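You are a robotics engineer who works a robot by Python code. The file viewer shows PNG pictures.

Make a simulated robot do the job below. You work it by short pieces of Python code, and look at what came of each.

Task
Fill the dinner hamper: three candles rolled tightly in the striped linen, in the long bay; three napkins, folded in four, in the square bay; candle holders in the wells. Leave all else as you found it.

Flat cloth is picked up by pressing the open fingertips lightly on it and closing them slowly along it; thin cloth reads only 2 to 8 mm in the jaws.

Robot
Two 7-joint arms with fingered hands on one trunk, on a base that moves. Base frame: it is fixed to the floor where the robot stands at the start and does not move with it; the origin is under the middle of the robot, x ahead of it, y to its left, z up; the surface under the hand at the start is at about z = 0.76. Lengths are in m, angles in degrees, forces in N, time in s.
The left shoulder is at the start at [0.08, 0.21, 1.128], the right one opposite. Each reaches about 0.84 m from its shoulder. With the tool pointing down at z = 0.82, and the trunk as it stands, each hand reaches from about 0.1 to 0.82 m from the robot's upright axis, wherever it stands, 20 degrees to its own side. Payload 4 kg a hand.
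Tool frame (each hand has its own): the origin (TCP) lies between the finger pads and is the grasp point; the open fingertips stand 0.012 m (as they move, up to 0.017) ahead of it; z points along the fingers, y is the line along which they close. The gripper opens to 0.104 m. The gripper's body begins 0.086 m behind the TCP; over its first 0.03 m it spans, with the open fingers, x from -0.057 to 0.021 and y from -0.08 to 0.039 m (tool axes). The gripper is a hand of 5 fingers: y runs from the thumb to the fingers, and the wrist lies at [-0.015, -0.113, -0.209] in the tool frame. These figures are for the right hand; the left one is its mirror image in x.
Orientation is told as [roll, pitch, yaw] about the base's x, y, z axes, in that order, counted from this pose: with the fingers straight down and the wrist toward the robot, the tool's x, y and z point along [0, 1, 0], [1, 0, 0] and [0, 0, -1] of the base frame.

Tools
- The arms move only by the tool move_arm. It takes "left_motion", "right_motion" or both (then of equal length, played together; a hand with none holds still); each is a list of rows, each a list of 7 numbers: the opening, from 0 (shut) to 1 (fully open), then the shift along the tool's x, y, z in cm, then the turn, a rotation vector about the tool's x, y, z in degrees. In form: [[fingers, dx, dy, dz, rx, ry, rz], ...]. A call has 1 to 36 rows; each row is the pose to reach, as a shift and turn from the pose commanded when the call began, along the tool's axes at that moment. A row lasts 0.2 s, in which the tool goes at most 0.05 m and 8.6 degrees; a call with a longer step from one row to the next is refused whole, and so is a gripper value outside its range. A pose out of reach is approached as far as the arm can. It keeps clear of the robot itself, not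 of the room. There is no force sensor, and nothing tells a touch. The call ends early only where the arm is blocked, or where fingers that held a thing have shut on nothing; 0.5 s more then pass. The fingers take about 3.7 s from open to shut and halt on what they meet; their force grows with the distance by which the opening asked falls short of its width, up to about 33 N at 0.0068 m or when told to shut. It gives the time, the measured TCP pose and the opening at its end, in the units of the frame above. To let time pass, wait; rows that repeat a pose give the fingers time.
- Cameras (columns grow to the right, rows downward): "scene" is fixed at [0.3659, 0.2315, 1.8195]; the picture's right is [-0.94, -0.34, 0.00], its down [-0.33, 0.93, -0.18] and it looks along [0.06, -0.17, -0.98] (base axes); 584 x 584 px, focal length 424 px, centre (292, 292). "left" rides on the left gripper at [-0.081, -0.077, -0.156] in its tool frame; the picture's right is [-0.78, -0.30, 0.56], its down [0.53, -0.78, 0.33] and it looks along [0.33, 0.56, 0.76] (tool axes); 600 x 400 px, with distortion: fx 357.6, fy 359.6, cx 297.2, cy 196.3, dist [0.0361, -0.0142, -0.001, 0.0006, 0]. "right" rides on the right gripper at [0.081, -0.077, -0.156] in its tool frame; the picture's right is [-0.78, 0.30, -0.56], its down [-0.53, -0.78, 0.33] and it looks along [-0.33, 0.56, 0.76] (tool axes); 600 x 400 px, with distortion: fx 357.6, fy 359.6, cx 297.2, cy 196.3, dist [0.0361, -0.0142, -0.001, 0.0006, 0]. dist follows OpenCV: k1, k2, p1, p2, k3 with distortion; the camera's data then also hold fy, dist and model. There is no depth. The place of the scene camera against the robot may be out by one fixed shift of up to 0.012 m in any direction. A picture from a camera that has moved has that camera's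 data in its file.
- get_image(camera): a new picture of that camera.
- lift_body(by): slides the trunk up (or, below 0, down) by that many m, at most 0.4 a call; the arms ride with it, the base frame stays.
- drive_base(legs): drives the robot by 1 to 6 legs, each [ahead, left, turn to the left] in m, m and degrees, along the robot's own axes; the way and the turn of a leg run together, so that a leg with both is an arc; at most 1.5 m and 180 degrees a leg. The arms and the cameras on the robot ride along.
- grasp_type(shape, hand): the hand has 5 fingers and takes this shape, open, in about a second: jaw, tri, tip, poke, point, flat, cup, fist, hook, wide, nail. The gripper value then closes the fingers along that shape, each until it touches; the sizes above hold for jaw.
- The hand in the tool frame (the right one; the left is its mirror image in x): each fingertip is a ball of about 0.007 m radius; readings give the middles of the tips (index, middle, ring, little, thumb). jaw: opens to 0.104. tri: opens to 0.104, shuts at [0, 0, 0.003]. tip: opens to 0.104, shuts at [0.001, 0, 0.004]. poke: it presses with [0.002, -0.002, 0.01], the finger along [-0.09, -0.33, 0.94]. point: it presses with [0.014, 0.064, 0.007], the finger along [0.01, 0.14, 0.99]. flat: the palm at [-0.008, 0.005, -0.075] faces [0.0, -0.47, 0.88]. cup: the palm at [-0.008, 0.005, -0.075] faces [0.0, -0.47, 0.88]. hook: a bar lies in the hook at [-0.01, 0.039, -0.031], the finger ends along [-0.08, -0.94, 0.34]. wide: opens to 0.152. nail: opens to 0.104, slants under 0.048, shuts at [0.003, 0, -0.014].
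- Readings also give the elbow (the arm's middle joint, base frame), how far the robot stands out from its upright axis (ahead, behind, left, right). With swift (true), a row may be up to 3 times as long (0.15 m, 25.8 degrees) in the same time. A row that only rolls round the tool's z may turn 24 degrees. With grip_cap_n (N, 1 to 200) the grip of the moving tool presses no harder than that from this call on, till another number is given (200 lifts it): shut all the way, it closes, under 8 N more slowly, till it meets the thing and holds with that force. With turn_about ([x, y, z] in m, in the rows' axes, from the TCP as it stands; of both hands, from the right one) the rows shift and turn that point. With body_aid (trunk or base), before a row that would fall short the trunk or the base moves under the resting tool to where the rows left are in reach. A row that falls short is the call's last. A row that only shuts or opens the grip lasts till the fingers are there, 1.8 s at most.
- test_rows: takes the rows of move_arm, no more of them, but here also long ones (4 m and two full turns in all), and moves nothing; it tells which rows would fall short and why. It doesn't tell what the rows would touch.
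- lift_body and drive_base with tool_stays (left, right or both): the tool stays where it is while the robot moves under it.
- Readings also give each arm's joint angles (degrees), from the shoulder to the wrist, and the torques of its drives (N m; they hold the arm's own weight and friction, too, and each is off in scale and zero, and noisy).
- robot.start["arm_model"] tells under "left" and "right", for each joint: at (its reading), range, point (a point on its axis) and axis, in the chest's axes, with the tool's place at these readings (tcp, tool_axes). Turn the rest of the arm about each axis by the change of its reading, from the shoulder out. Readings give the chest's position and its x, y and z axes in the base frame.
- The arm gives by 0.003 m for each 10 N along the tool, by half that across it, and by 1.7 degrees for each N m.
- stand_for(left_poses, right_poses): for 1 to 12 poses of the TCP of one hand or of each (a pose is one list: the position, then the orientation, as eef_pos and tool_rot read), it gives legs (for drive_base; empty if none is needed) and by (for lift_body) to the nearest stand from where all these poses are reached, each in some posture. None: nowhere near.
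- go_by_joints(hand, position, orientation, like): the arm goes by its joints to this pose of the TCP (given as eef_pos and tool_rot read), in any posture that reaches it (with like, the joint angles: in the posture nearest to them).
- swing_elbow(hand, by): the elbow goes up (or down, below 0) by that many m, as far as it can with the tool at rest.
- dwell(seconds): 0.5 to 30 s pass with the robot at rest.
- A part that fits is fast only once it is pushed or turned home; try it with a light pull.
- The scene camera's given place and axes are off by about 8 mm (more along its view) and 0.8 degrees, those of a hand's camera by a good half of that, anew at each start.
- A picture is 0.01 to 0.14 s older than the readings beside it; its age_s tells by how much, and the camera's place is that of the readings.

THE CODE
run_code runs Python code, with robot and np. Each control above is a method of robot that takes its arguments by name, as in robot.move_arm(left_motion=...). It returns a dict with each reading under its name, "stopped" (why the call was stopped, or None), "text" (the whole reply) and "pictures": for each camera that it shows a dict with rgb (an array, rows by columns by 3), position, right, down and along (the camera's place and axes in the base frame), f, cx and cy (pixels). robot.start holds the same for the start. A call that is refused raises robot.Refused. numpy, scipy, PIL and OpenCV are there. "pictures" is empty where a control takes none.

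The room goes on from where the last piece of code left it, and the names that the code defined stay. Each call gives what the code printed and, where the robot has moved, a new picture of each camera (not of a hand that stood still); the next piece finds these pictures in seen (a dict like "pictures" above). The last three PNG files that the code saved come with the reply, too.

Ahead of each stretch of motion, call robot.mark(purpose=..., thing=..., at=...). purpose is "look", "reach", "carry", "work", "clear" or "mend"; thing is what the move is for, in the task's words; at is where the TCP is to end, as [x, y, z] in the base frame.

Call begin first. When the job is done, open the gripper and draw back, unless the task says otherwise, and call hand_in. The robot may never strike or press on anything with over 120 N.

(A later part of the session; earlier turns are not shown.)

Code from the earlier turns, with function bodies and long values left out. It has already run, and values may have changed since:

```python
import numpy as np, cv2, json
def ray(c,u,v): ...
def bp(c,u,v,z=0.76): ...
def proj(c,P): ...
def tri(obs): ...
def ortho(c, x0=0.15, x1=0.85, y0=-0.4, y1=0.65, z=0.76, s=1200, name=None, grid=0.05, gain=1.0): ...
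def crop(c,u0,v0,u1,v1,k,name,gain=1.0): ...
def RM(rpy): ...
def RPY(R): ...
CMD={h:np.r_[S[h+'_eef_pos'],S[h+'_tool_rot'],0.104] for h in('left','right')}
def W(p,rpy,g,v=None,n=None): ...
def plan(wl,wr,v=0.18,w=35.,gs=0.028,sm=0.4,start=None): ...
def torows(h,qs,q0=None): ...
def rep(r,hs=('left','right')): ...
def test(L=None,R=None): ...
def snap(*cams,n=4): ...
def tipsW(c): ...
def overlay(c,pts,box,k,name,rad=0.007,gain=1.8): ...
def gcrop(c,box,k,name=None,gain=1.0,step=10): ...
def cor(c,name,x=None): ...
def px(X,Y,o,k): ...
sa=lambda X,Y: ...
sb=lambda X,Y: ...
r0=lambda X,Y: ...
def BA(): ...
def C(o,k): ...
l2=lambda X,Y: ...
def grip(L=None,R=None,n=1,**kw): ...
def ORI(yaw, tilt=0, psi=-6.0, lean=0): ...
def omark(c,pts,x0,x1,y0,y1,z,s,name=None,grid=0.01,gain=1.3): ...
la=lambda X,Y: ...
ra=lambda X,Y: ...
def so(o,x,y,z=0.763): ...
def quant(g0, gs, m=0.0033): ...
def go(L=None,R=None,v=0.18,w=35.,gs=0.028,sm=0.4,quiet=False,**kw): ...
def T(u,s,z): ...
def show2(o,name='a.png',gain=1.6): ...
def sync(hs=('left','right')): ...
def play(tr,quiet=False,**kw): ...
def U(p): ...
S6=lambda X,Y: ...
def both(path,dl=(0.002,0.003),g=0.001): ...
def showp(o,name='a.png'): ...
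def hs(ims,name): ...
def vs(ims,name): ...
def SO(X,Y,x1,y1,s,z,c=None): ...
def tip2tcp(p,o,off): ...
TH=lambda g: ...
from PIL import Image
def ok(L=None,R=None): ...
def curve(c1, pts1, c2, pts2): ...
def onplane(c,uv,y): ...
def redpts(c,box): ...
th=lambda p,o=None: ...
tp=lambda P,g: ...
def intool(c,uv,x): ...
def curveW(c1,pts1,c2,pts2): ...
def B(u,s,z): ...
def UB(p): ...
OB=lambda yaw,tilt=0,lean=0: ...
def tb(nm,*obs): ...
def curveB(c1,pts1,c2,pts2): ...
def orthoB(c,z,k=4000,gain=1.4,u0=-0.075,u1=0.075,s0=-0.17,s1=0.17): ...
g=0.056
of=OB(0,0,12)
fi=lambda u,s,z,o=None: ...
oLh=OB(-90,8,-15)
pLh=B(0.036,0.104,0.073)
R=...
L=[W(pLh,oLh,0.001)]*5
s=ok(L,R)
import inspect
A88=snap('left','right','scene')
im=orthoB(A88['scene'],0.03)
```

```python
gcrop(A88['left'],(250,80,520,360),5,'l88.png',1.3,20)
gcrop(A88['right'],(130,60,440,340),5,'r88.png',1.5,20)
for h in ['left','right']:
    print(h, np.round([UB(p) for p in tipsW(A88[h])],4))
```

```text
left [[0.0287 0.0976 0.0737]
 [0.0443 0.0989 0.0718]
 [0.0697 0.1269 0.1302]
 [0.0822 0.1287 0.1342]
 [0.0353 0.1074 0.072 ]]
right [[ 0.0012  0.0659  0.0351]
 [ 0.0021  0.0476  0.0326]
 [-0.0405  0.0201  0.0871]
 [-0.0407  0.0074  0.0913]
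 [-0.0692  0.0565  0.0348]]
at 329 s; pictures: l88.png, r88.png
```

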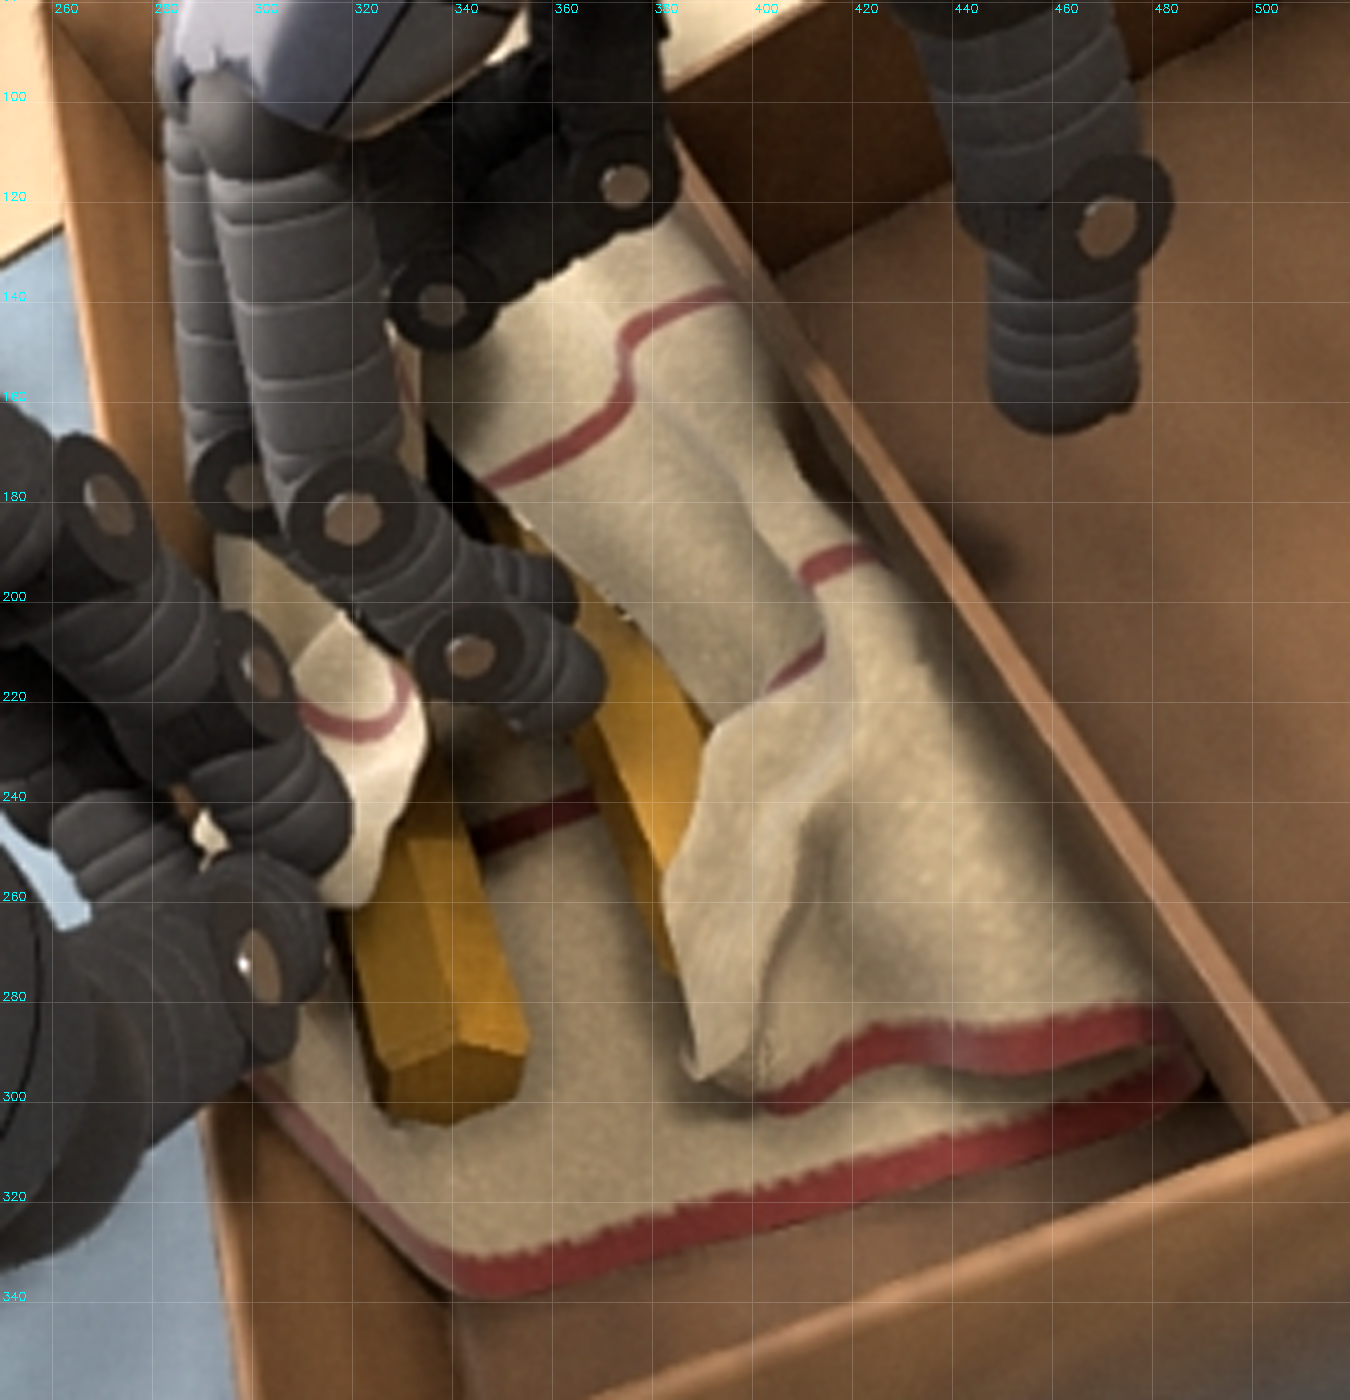

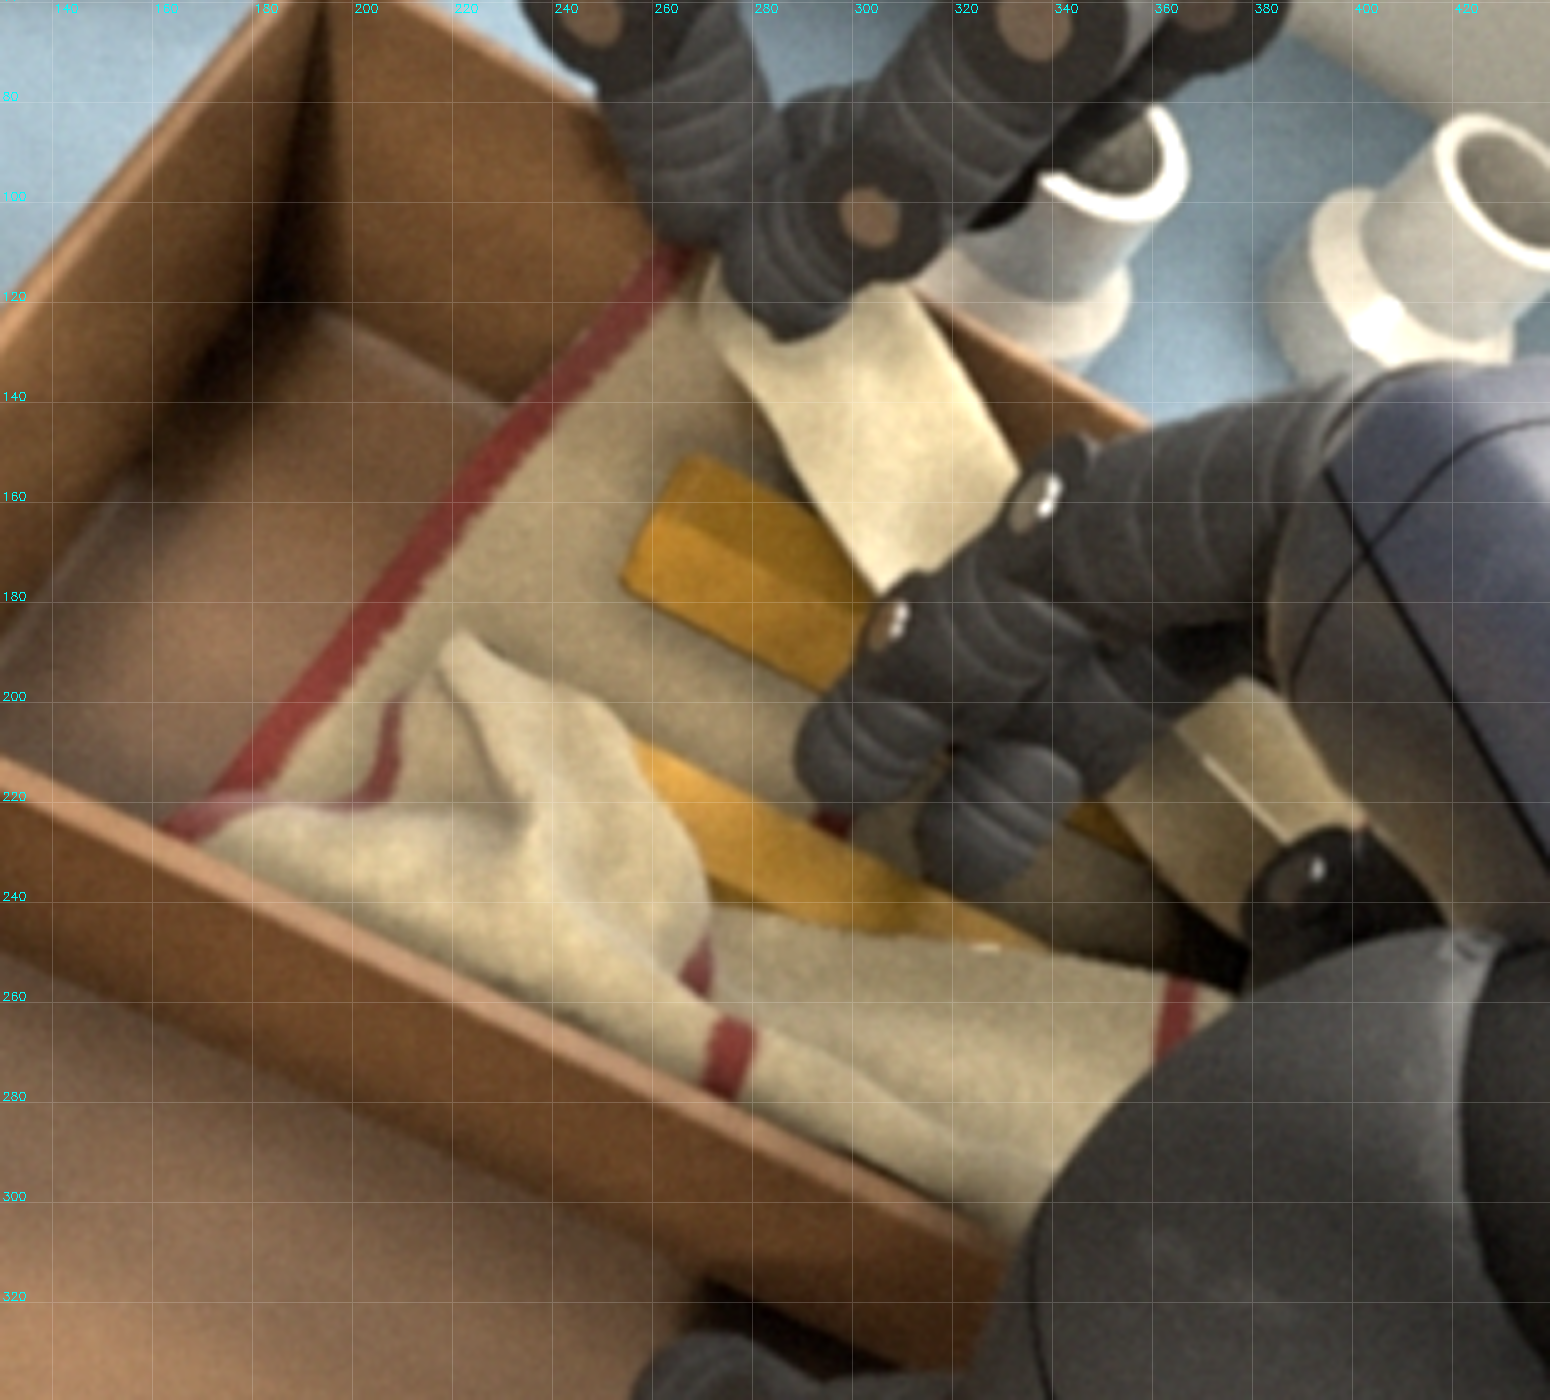

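```python
cl,cr=A88['left'],A88['right']
tb('apex',(cl,382,257),(cr,249,200))
tb('corner',(cl,388,294),(cr,220,187))
tb('edge inner',(cl,393,224),(cr,271,241))
tb('stripe2 crest',(cl,411,195),(cr,275,263))
tb('stripe2 low',(cl,414,208),(cr,268,259))
tb('stripe3 edge',(cl,346,176),(cr,365,255))
tb('notch',(cl,413,241),(cr,236,222))
tb('F end top near',(cl,355,290),(cr,254,175))
tb('F end top',(cl,342,287),(cr,261,161))
print('near flap edge')
curveB(cl,[(393,224),(390,232),(386,245),(382,257),(384,275),(388,294)],cr,[(271,241),(269,228),(258,213),(249,200),(235,195),(220,187)])
print('crest')
curveB(cl,[(416,205),(418,220),(416,232),(408,250),(403,275)],cr,[(272,258),(262,255),(248,243),(240,228),(236,218),(218,192)])
print('far flap edge')
curveB(cl,[(324,260),(328,245),(335,228)],cr,[(272,125),(283,143),(305,178)])
```

```text
apex [-0.0003  0.0903  0.0217] [0.0027 0.0027]
corner [0.0057 0.1089 0.0106] [0.0034 0.0034]
edge inner [-0.0151  0.0675  0.0169] [0.0033 0.0033]
stripe2 crest [-0.0335  0.064   0.0318] [0.0028 0.0028]
stripe2 low [-0.0307  0.0674  0.0241] [0.0019 0.0019]
stripe3 edge [0.0024 0.0086 0.0222] [0.0029 0.0029]
notch [-0.021   0.0924  0.0277] [0.0018 0.0018]
F end top near [0.0272 0.0938 0.0063] [0.0021 0.0021]
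F end top [0.0324 0.0943 0.0166] [0.0018 0.0018]
near flap edge
  (393, 224) [269. 228.] [-0.0146  0.0739  0.0267] 0.0019
  (390, 232) [269. 228.] [-0.0102  0.0726  0.0186] 0.002
  (386, 245) [269. 228.] [-0.0029  0.0704  0.0046] 0.0019
  (382, 257) [269. 228.] [ 0.0048  0.0681 -0.0097] 0.002
  (384, 275) [259. 214.] [ 0.0101  0.0792 -0.0119] 0.0
  (388, 294) [238. 196.] [ 0.011   0.098  -0.0043] 0.0001
crest
  (416, 205) [272. 258.] [-0.0316  0.0669  0.0267] 0.0005
  (418, 220) [265. 256.] [-0.0281  0.0696  0.016 ] 0.0
  (416, 232) [261. 255.] [-0.0233  0.0697  0.0051] 0.0001
  (408, 250) [266. 256.] [-0.0118  0.0623 -0.021 ] 0.0001
  (403, 275) [261. 255.] [ 0.0023  0.0598 -0.0539] 0.0001
far flap edge
  (324, 260) [272. 125.] [0.0267 0.0997 0.0573] 0.0011
  (328, 245) [272. 125.] [0.0187 0.0997 0.0667] 0.0017
  (335, 228) [272. 125.] [0.0096 0.0999 0.0766] 0.0017
at 329 s; pictures: none, as the robot has not moved
```

```python
p0=CMD['right'][:3].copy();o=CMD['right'][3:6].copy();g=CMD['right'][6]
D=lambda du,ds,dz: B(du,ds,dz)-B(0,0,0)
Rr=[W(p0+D(-0.010,0,0.009),o,g),W(p0+D(-0.027,0,0.007),o,g),W(p0+D(-0.027,0,-0.0046),o,g,v=0.04),W(p0+D(-0.027,0,-0.0046),o,g,n=1),W(p0+D(-0.003,0,-0.0046),o,g,v=0.03)]
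print(ok(None,Rr))
robot.mark(purpose='mend',thing='striped linen',at=[float(a) for a in Rr[-1]['q'][:3]])
r=go(None,Rr,v=0.08,sm=0.2)
A89=snap('left','right','scene')
print(np.round([UB(p) for p in tipsW(A89['right'])],4))
gcrop(A89['left'],(250,80,520,360),4,'l89.png',1.3,20)
gcrop(A89['right'],(130,60,440,340),4,'r89.png',1.5,20)
```

```text
OK
right pos [ 0.4704 -0.1638  0.7983] rot [11.9, -0.2, -4.6] gap 0.0538 err mm [-0.  -0.1 -0.3] 
   J [58.2, 18.0, -66.9, 113.1, 14.8, -80.4, 24.9] T [-0.72, 4.28, 1.75, 3.91, -0.26, 0.83, 0.01]
t 331.6 stopped None
[[-0.0016  0.066   0.0305]
 [-0.0007  0.0477  0.0281]
 [-0.0434  0.0202  0.0825]
 [-0.0436  0.0075  0.0867]
 [-0.072   0.0566  0.0302]]
at 332 s; pictures: scene, right, l89.png, r89.png
```

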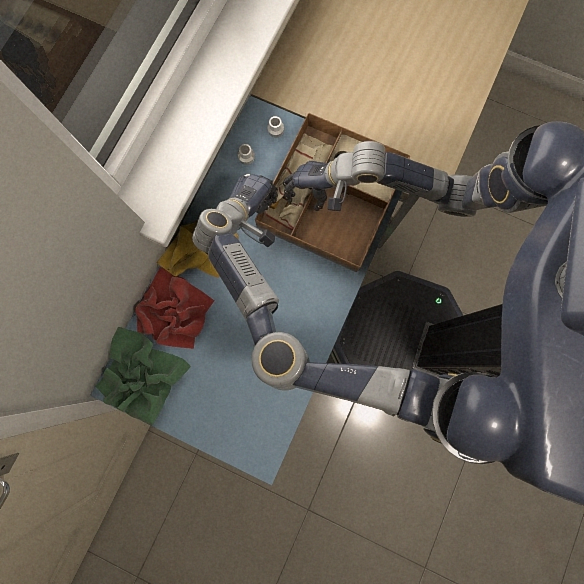

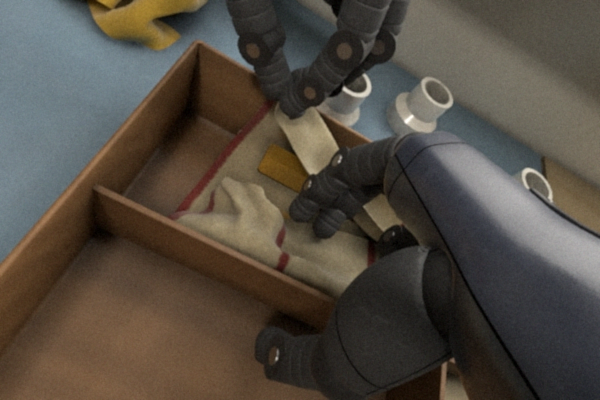

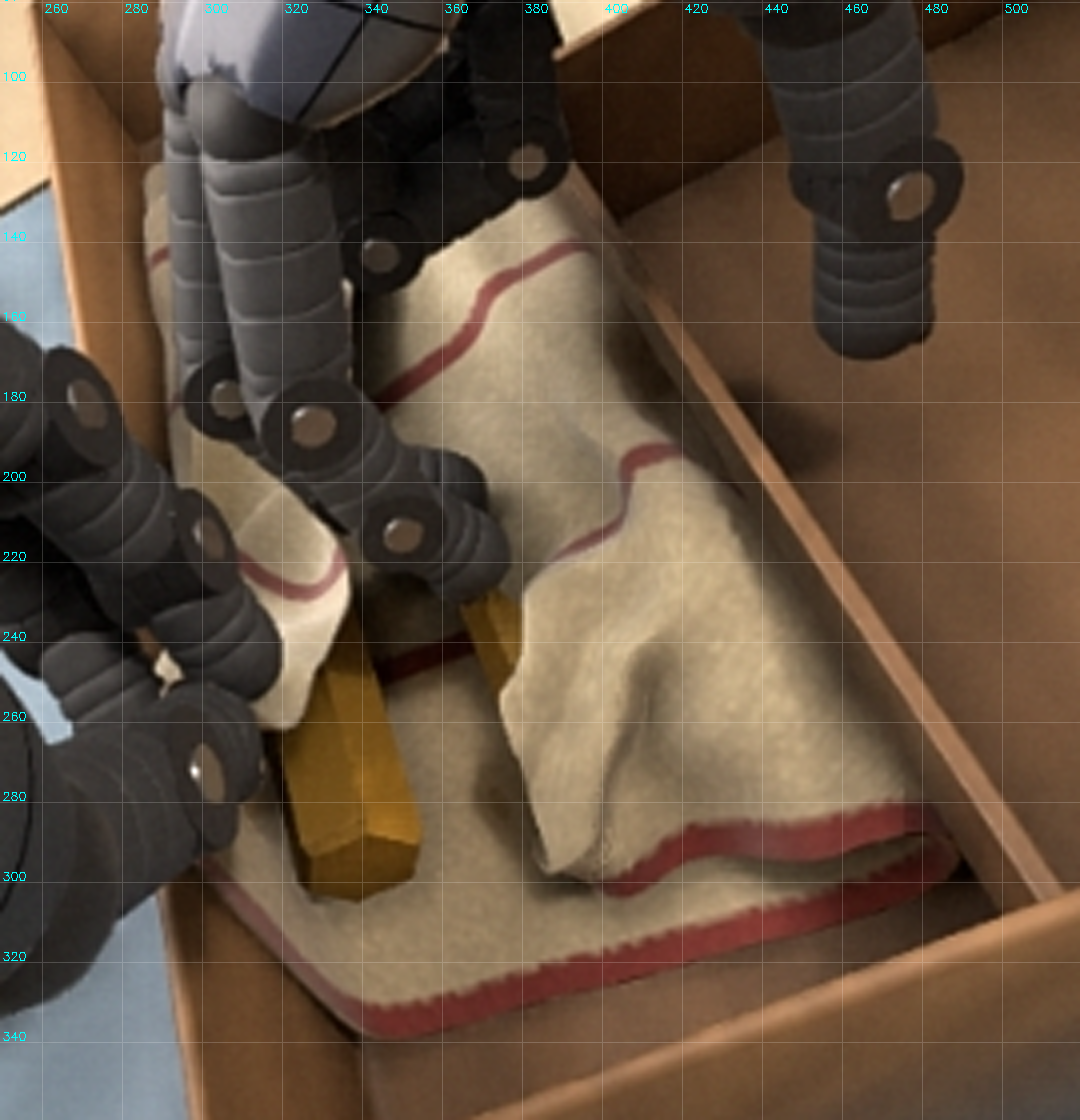

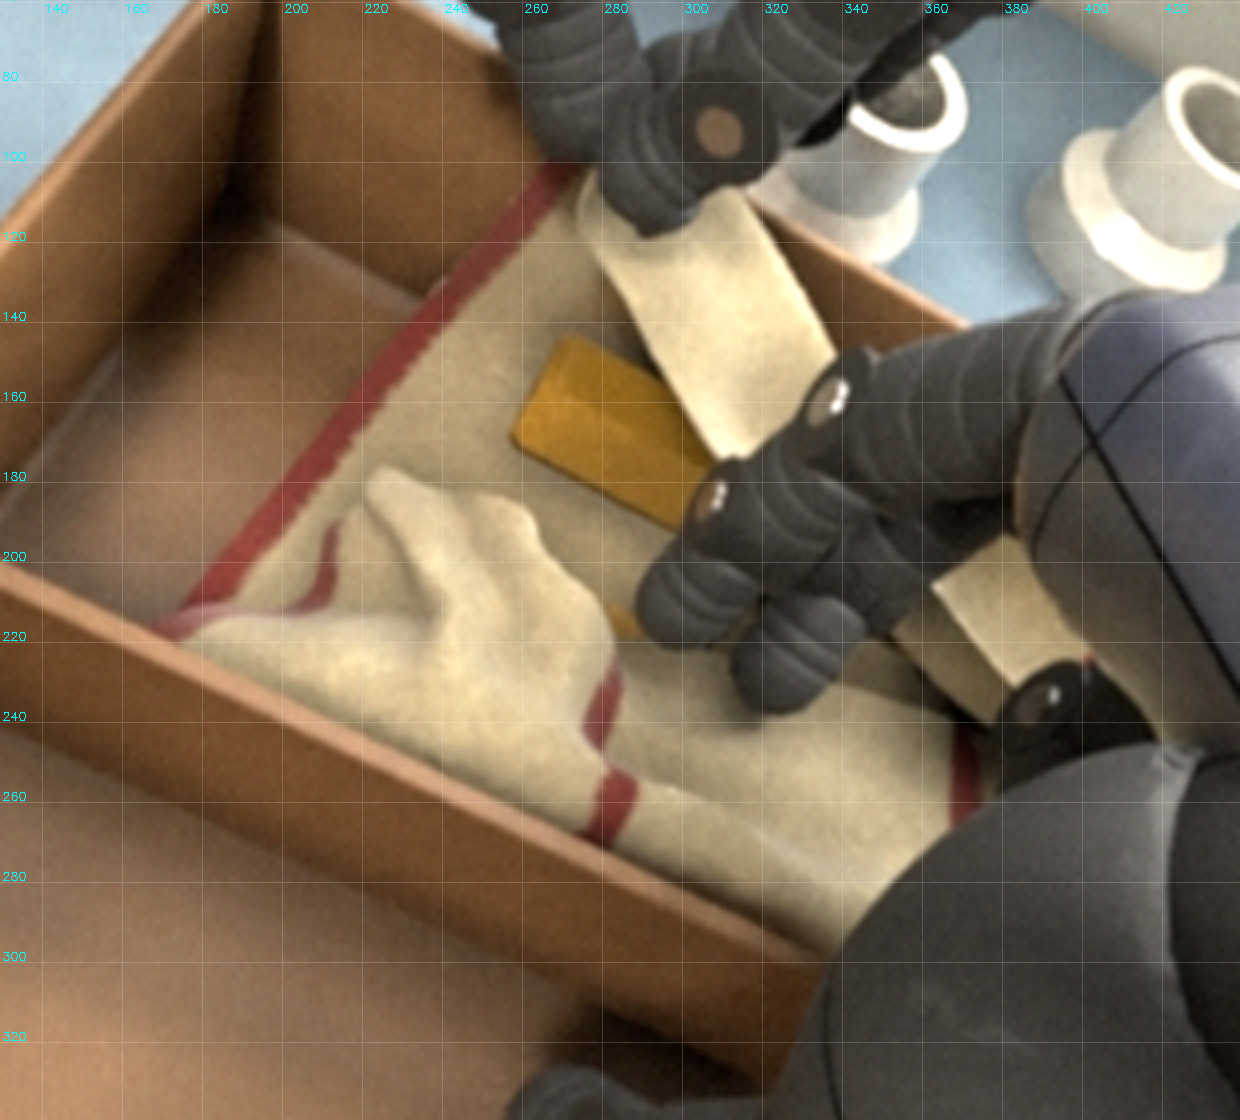

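```python
def tool(c,P): return np.round(RM(c['tcp'][3:6]).T@(P-c['tcp'][:3]),4)
cl,cr=A88['left'],A88['right']
for nm,a,b,h in [('L thumb IP',(302,272),(249,62),'left'),('L DIP',(302,214),(304,103),'left'),('L PIP',(272,181),(337,65),'left'),('R thumb IP',(471,124),(274,352),'right'),('R DIP',(343,211),(307,184),'right'),('R PIP',(320,183),(336,159),'right')]:
    P,e=tri([(cl,*a),(cr,*b)]);print(nm,tool(A88[h],P),np.round(e,4))
p0=CMD['right'][:3].copy();o=CMD['right'][3:6].copy()
o2=OB(0,-3,5)
Rr=[W(p0+D(0.002,0,0.006),o,0.056,v=0.04),W(p0+D(0.002,0,0.036),o,0.056),W(B(-0.012,-0.035,0.078),o2,0.026)]
print(ok(None,Rr))
robot.mark(purpose='reach',thing='striped linen',at=[float(a) for a in Rr[-1]['q'][:3]])
r=go(None,Rr,v=0.10,sm=0.3)
A90=snap('left','right','scene')
print(np.round([UB(p) for p in tipsW(A90['right'])],4))
gcrop(A90['left'],(240,60,520,360),4,'l90.png',1.3,20)
gcrop(A90['right'],(60,40,400,380),4,'r90.png',1.5,20)
Image.fromarray(orthoB(A90['scene'],0.03)).save('o90.png')
```

```text
L thumb IP [-0.0095 -0.0148 -0.0161] [0.0014 0.0014]
L DIP [-0.0167  0.0164 -0.0086] [0.0016 0.0016]
L PIP [-0.0183  0.0264 -0.0323] [0.0014 0.0014]
R thumb IP [ 0.0055 -0.0466 -0.0185] [0.0021 0.0021]
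R DIP [ 0.0138  0.0414 -0.01  ] [0.0021 0.0021]
R PIP [ 0.0159  0.0436 -0.0366] [0.0018 0.0018]
OK
right pos [ 0.4869 -0.2577  0.8425] rot [5.1, -3.0, -4.7] gap 0.0255 err mm [ 0.  -1.3 -0.5] 
   J [62.7, 29.3, -59.7, 113.0, 24.0, -84.7, 16.7] T [-0.52, 5.35, 2.23, 4.23, -0.24, 0.77, -0.08]
t 334.0 stopped None
[[ 0.0078 -0.0272  0.0756]
 [ 0.0071 -0.0447  0.0737]
 [-0.0219 -0.0659  0.1301]
 [-0.0224 -0.0781  0.1358]
 [-0.0314 -0.0363  0.0733]]
at 334 s; pictures: scene, right, l90.png, r90.png, o90.png
```

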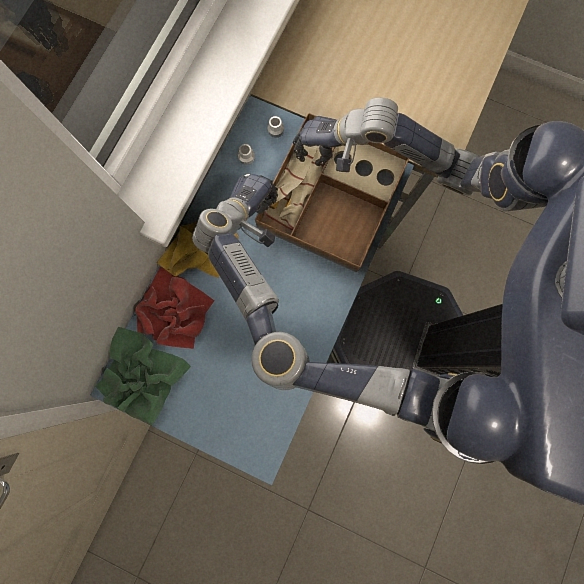

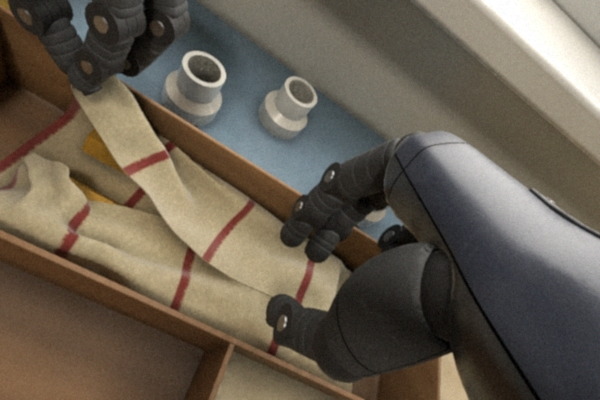

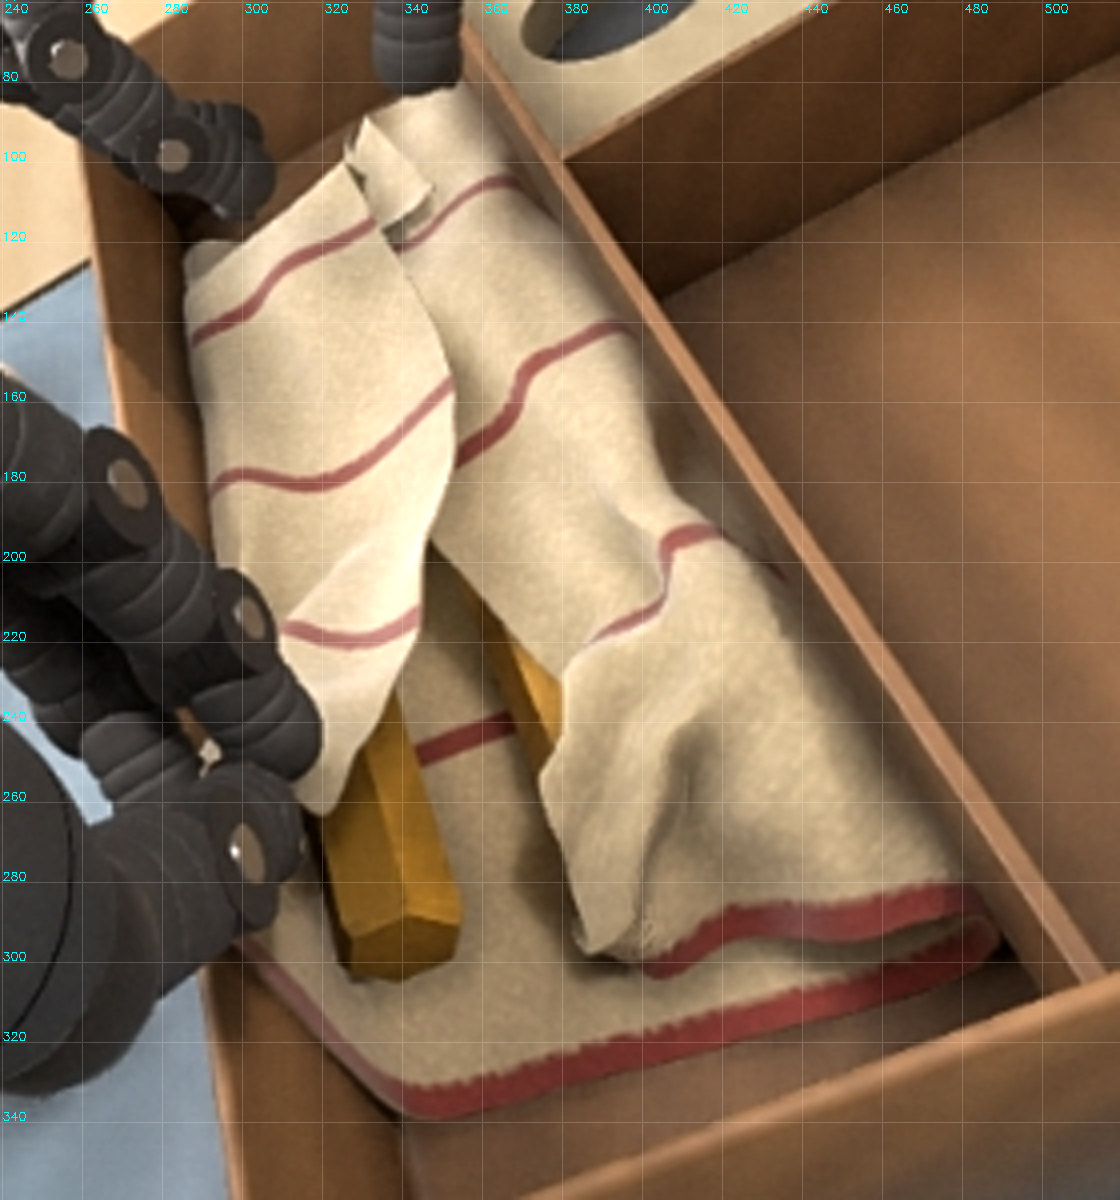

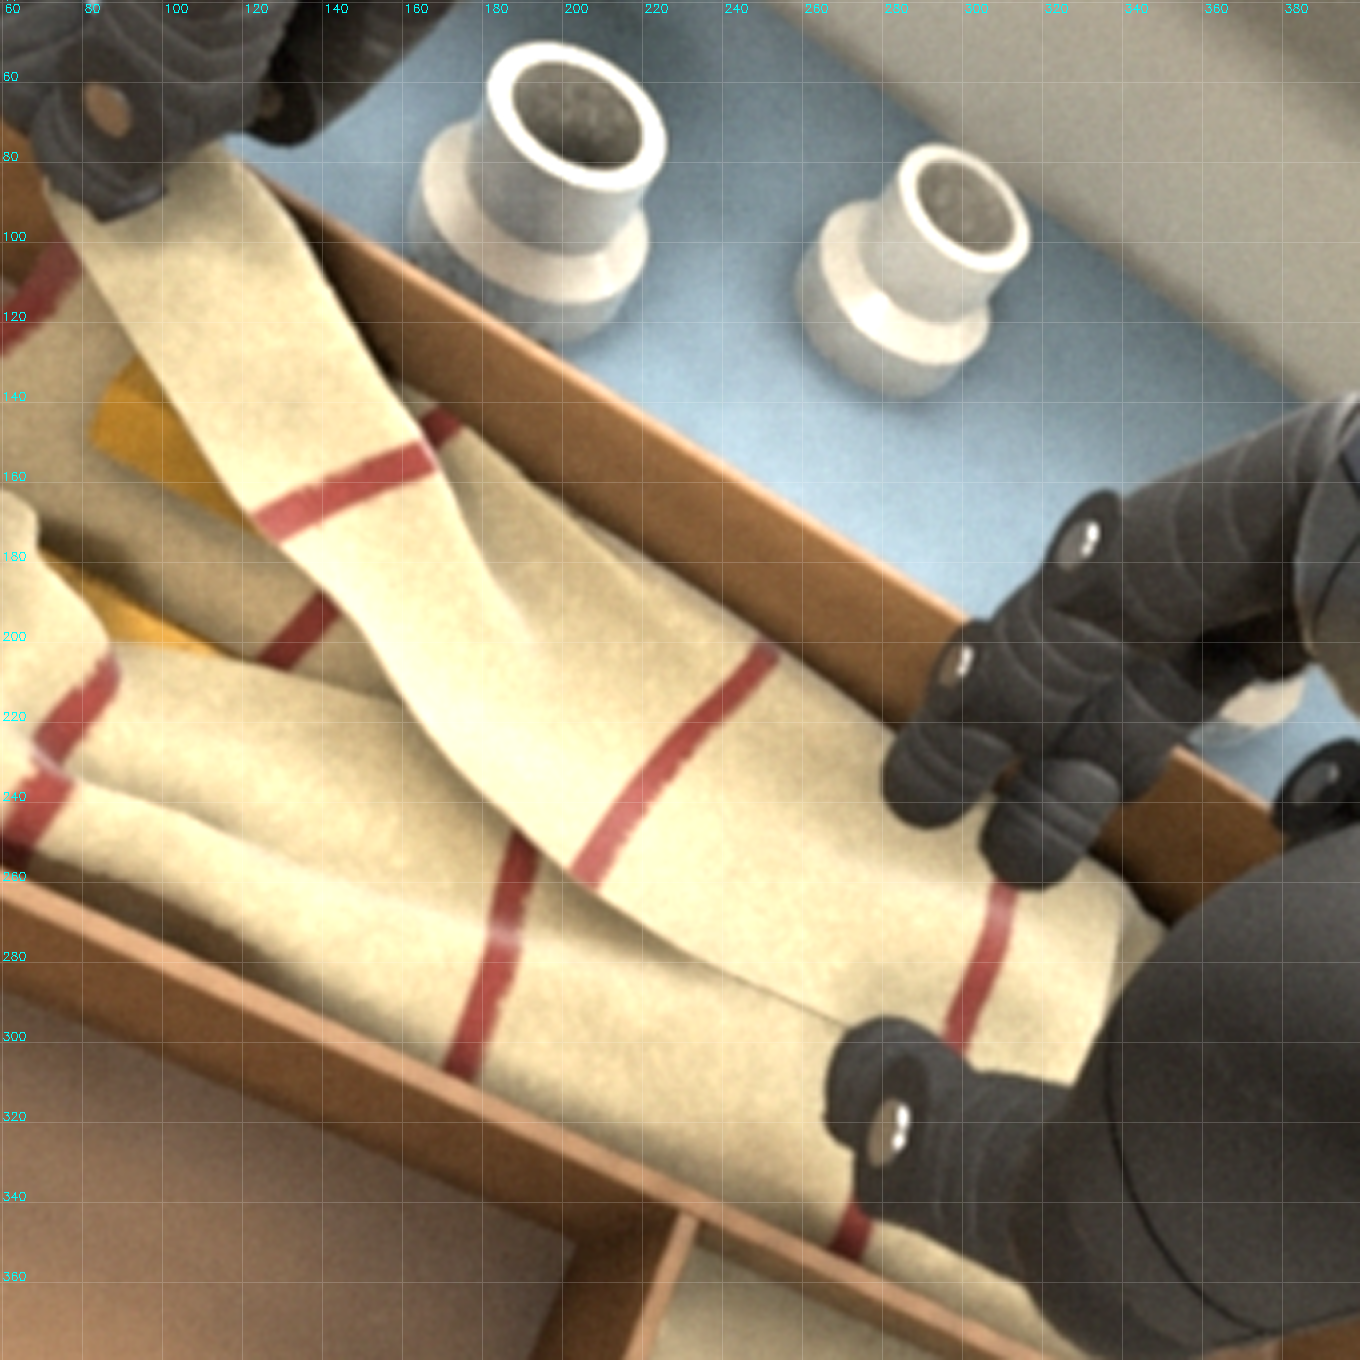

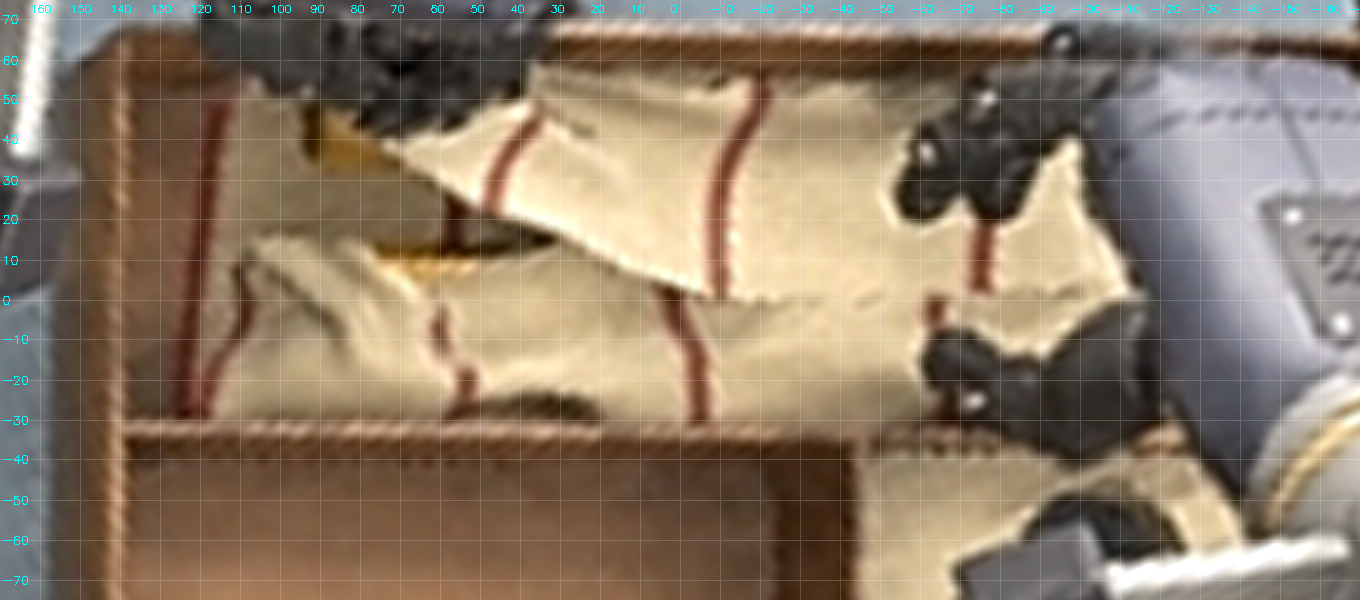

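```python
cl,cr=A90['left'],A90['right']
tb('s2 edge',(cl,344,214),(cr,124,172))
tb('s3 edge',(cl,352,155),(cr,205,260))
tb('s3 far',(cl,293,181),(cr,252,201))
tb('s4 edge',(cl,333,115),(cr,298,303))
print('far edge');curveB(cl,[(347,195),(353,170),(352,155),(348,140),(341,128),(333,115)],cr,[(124,172),(148,196),(172,232),(205,260),(235,279),(270,296),(298,308)])
print('s3 far flap');curveB(cl,[(345,162),(335,173),(322,180),(305,178),(293,181)],cr,[(205,260),(212,247),(222,232),(237,216),(252,201)])
print('s4 far flap');curveB(cl,[(330,117),(320,122),(310,127),(303,135)],cr,[(298,303),(303,287),(308,272),(310,260)])
print('s3 near flap');curveB(cl,[(356,174),(366,165),(371,155),(380,147),(393,141)],cr,[(191,245),(186,265),(185,275),(180,292),(173,310)])
print('s2 near flap');curveB(cl,[(388,219),(398,214),(405,208),(407,196),(417,193)],cr,[(87,206),(79,217),(71,227),(75,237),(62,253)])
S=A90['scene']
print(np.round(A90['right']['tips'],4))
```

```text
s2 edge [0.008  0.0632 0.0434] [0.0035 0.0035]
s3 edge [-0.0108  0.      0.0318] [0.0037 0.0037]
s3 far [ 0.0444 -0.0118  0.0279] [0.0033 0.0033]
s4 edge [-0.0083 -0.0667  0.0302] [0.0027 0.0027]
far edge
  (347, 195) [261. 292.] [ 0.0269 -0.0758 -0.0763] 0.0001
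  (353, 170) [244. 283.] [ 0.002  -0.039  -0.0145] 0.0
  (352, 155) [251. 287.] [-0.0042 -0.0409  0.0008] 0.0001
  (348, 140) [269. 296.] [-0.0072 -0.0527  0.0092] 0.0001
  (341, 128) [295. 307.] [-0.0059 -0.0739  0.01  ] 0.0001
  (333, 115) [298. 308.] [-0.0091 -0.0692  0.028 ] 0.0039
s3 far flap
  (345, 162) [216. 241.] [-0.0003  0.0001  0.0312] 0.0001
  (335, 173) [223. 231.] [ 0.0117 -0.0022  0.0242] 0.0
  (322, 180) [234. 219.] [ 0.0246 -0.0058  0.021 ] 0.0001
  (305, 178) [249. 204.] [ 0.0362 -0.0094  0.0288] 0.0001
  (293, 181) [252. 201.] [ 0.0444 -0.0118  0.0279] 0.0033
s4 far flap
  (330, 117) [302. 289.] [-0.003  -0.0642  0.0333] 0.0
  (320, 122) [307. 276.] [ 0.0071 -0.0643  0.0341] 0.0
  (310, 127) [310. 261.] [ 0.0171 -0.0625  0.036 ] 0.0
  (303, 135) [310. 260.] [ 0.0257 -0.068   0.027 ] 0.0026
s3 near flap
  (356, 174) [191. 245.] [-0.0051  0.0111  0.0234] 0.0017
  (366, 165) [189. 253.] [-0.0137  0.0108  0.0275] 0.0001
  (371, 155) [187. 260.] [-0.0204  0.0106  0.0339] 0.0001
  (380, 147) [185. 275.] [-0.0288  0.0078  0.0343] 0.0001
  (393, 141) [179. 296.] [-0.0392  0.0055  0.0314] 0.0
s2 near flap
  (388, 219) [ 87. 206.] [-0.0141  0.0698  0.0288] 0.0024
  (398, 214) [ 85. 208.] [-0.0189  0.0699  0.0307] 0.0
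  (405, 208) [ 80. 216.] [-0.0244  0.0693  0.0323] 0.0
  (407, 196) [ 78. 218.] [-0.0288  0.0679  0.0401] 0.0001
  (417, 193) [ 74. 234.] [-0.035   0.0657  0.036 ] 0.0
[[ 0.0088  0.0195  0.0037]
 [-0.0088  0.0187  0.004 ]
 [-0.0248 -0.0073 -0.0555]
 [-0.0364 -0.0075 -0.0623]
 [-0.0003 -0.0197  0.0032]]
at 334 s; pictures: none, as the robot has not moved
```

```python
o3=OB(0,6,1)
g=0.026
pt=tip2tcp(B(0.0165,-0.066,0.0275),o3,np.array([0,0.019,0.0039]))
print(UB(pt),UB(pt+RM(o3)@np.array([0,-0.0197,0.0032])))
Rr=[W(pt+np.array([0,0,0.022]),o3,g),W(pt,o3,g,v=0.04)]
print(ok(None,Rr))
robot.mark(purpose='reach',thing='striped linen',at=[float(a) for a in pt])
r=go(None,Rr,v=0.08,sm=0.3)
A91=snap('left','right','scene')
print(np.round([UB(p) for p in tipsW(A91['right'])],4))
gcrop(A91['left'],(250,40,430,220),6,'l91.png',1.3,20)
gcrop(A91['right'],(160,160,400,380),5,'r91.png',1.4,20)
```

```text
[-0.002  -0.0661  0.0334] [-0.0219 -0.066   0.0322]
OK
right pos [ 0.4931 -0.2889  0.7995] rot [1.0, 5.5, -4.8] gap 0.0242 err mm [-1.2 -0.7  1.1] 
   J [61.1, 33.8, -60.4, 102.1, 25.5, -85.4, 14.2] T [-0.74, 5.02, 2.43, 2.78, -0.15, 0.72, -0.01]
t 335.9 stopped None
[[ 0.0158 -0.0575  0.0283]
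 [ 0.0151 -0.0756  0.0286]
 [-0.0052 -0.0926  0.09  ]
 [-0.0048 -0.1044  0.0966]
 [-0.0234 -0.0672  0.0328]]
at 336 s; pictures: scene, right, l91.png, r91.png
```

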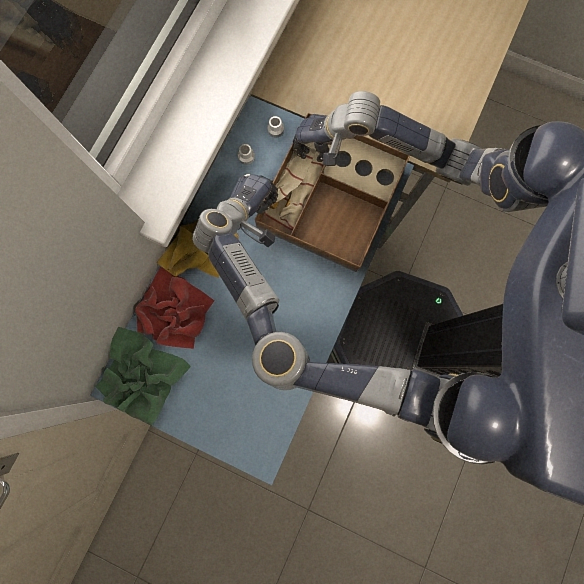

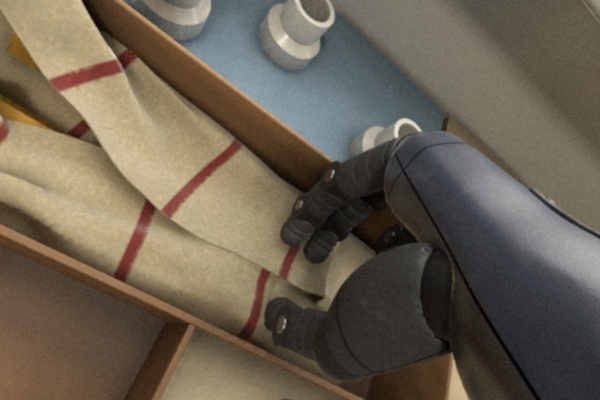

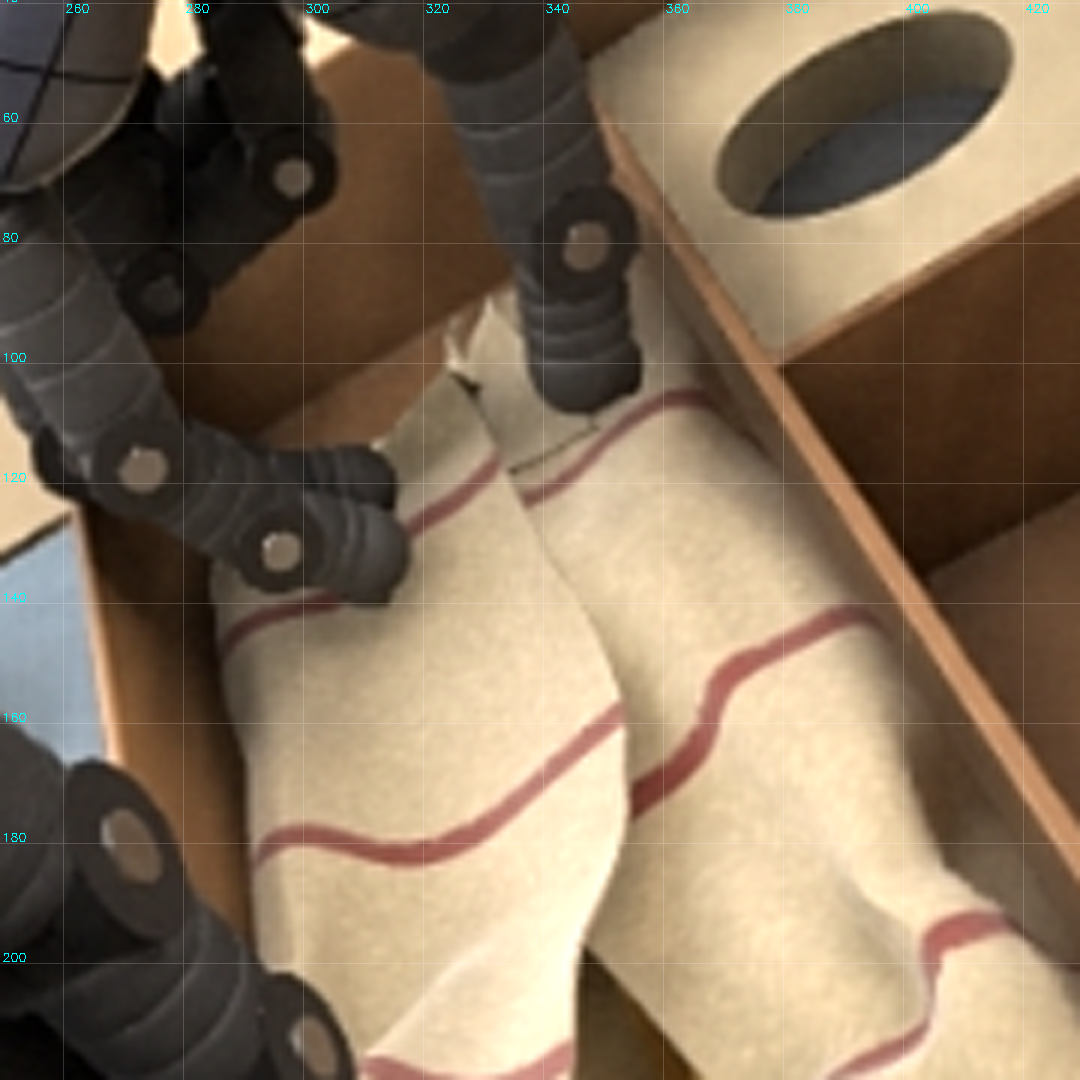

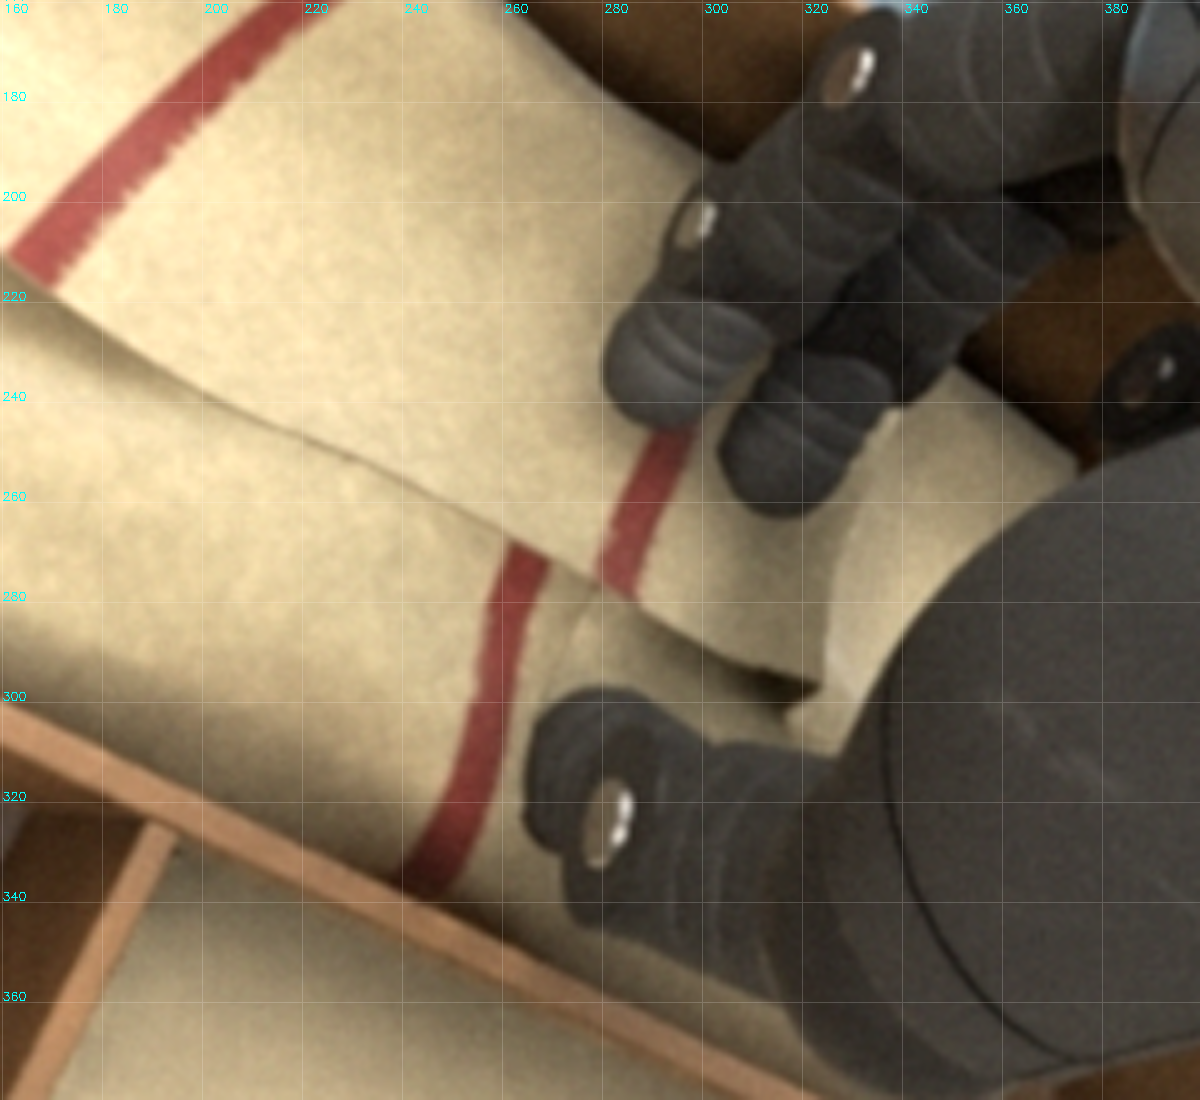

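```python
cl,cr=A91['left'],A91['right']
tb('s4 edge',(cl,332.5,116),(cr,282,277))
tb('pleat corner',(cl,325,101),(cr,323,297))
tb('s3 edge',(cl,353,158),(cr,165,213))
tb('near s4 under edge',(cl,337,122),(cr,265,270))
tb('idx tip',(cl,309,131),(cr,291,234))
tb('thumb IP',(cl,347,80),(cr,281,324))
for h in ['left','right']:
    print(h,np.round([proj(A91[h],p) for p in tipsW(A91['right'])[[0,1,4]]],1))
print('near s4');curveB(cl,[(340,121),(346,116),(352,111),(358,107),(364,106)],cr,[(265,270),(260,285),(257,305),(252,322),(243,338)])
print('dogear');curveB(cl,[(335,118),(349,111)],cr,[(280,277),(272,288),(268,300),(266,310)])
gcrop(A91['left'],(305,80,375,140),16,'l91.png',1.3,10)
gcrop(A91['right'],(240,230,350,330),11,'r91.png',1.6,10)
```

```text
s4 edge [-0.0089 -0.0646  0.0312] [0.0035 0.0035]
pleat corner [-0.0081 -0.0906  0.0335] [0.0034 0.0034]
s3 edge [-0.0106  0.0022  0.0315] [0.0031 0.0031]
near s4 under edge [-0.0101 -0.0548  0.0298] [0.0032 0.0032]
idx tip [ 0.0153 -0.0603  0.0319] [0.0045 0.0045]
thumb IP [-0.0349 -0.0601  0.0576] [0.0036 0.0036]
left [[315.8 135.5]
 [312.9 124.7]
 [349.  104.6]]
right [[289.6 225.8]
 [314.4 242.8]
 [281.5 300. ]]
near s4
  (340, 121) [265. 270.] [-0.0116 -0.0543  0.0301] 0.0018
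  (346, 116) [264. 274.] [-0.0167 -0.0526  0.0334] 0.0
  (352, 111) [260. 287.] [-0.0232 -0.0528  0.0347] 0.0
  (358, 107) [258. 300.] [-0.0292 -0.0549  0.0338] 0.0001
  (364, 106) [255. 313.] [-0.0343 -0.0578  0.0295] 0.0001
dogear
  (335, 118) [280. 277.] [-0.0093 -0.0647  0.0283] 0.0028
  (349, 111) [271. 290.] [-0.0208 -0.0607  0.0311] 0.0
at 336 s; pictures: l91.png, r91.png
```

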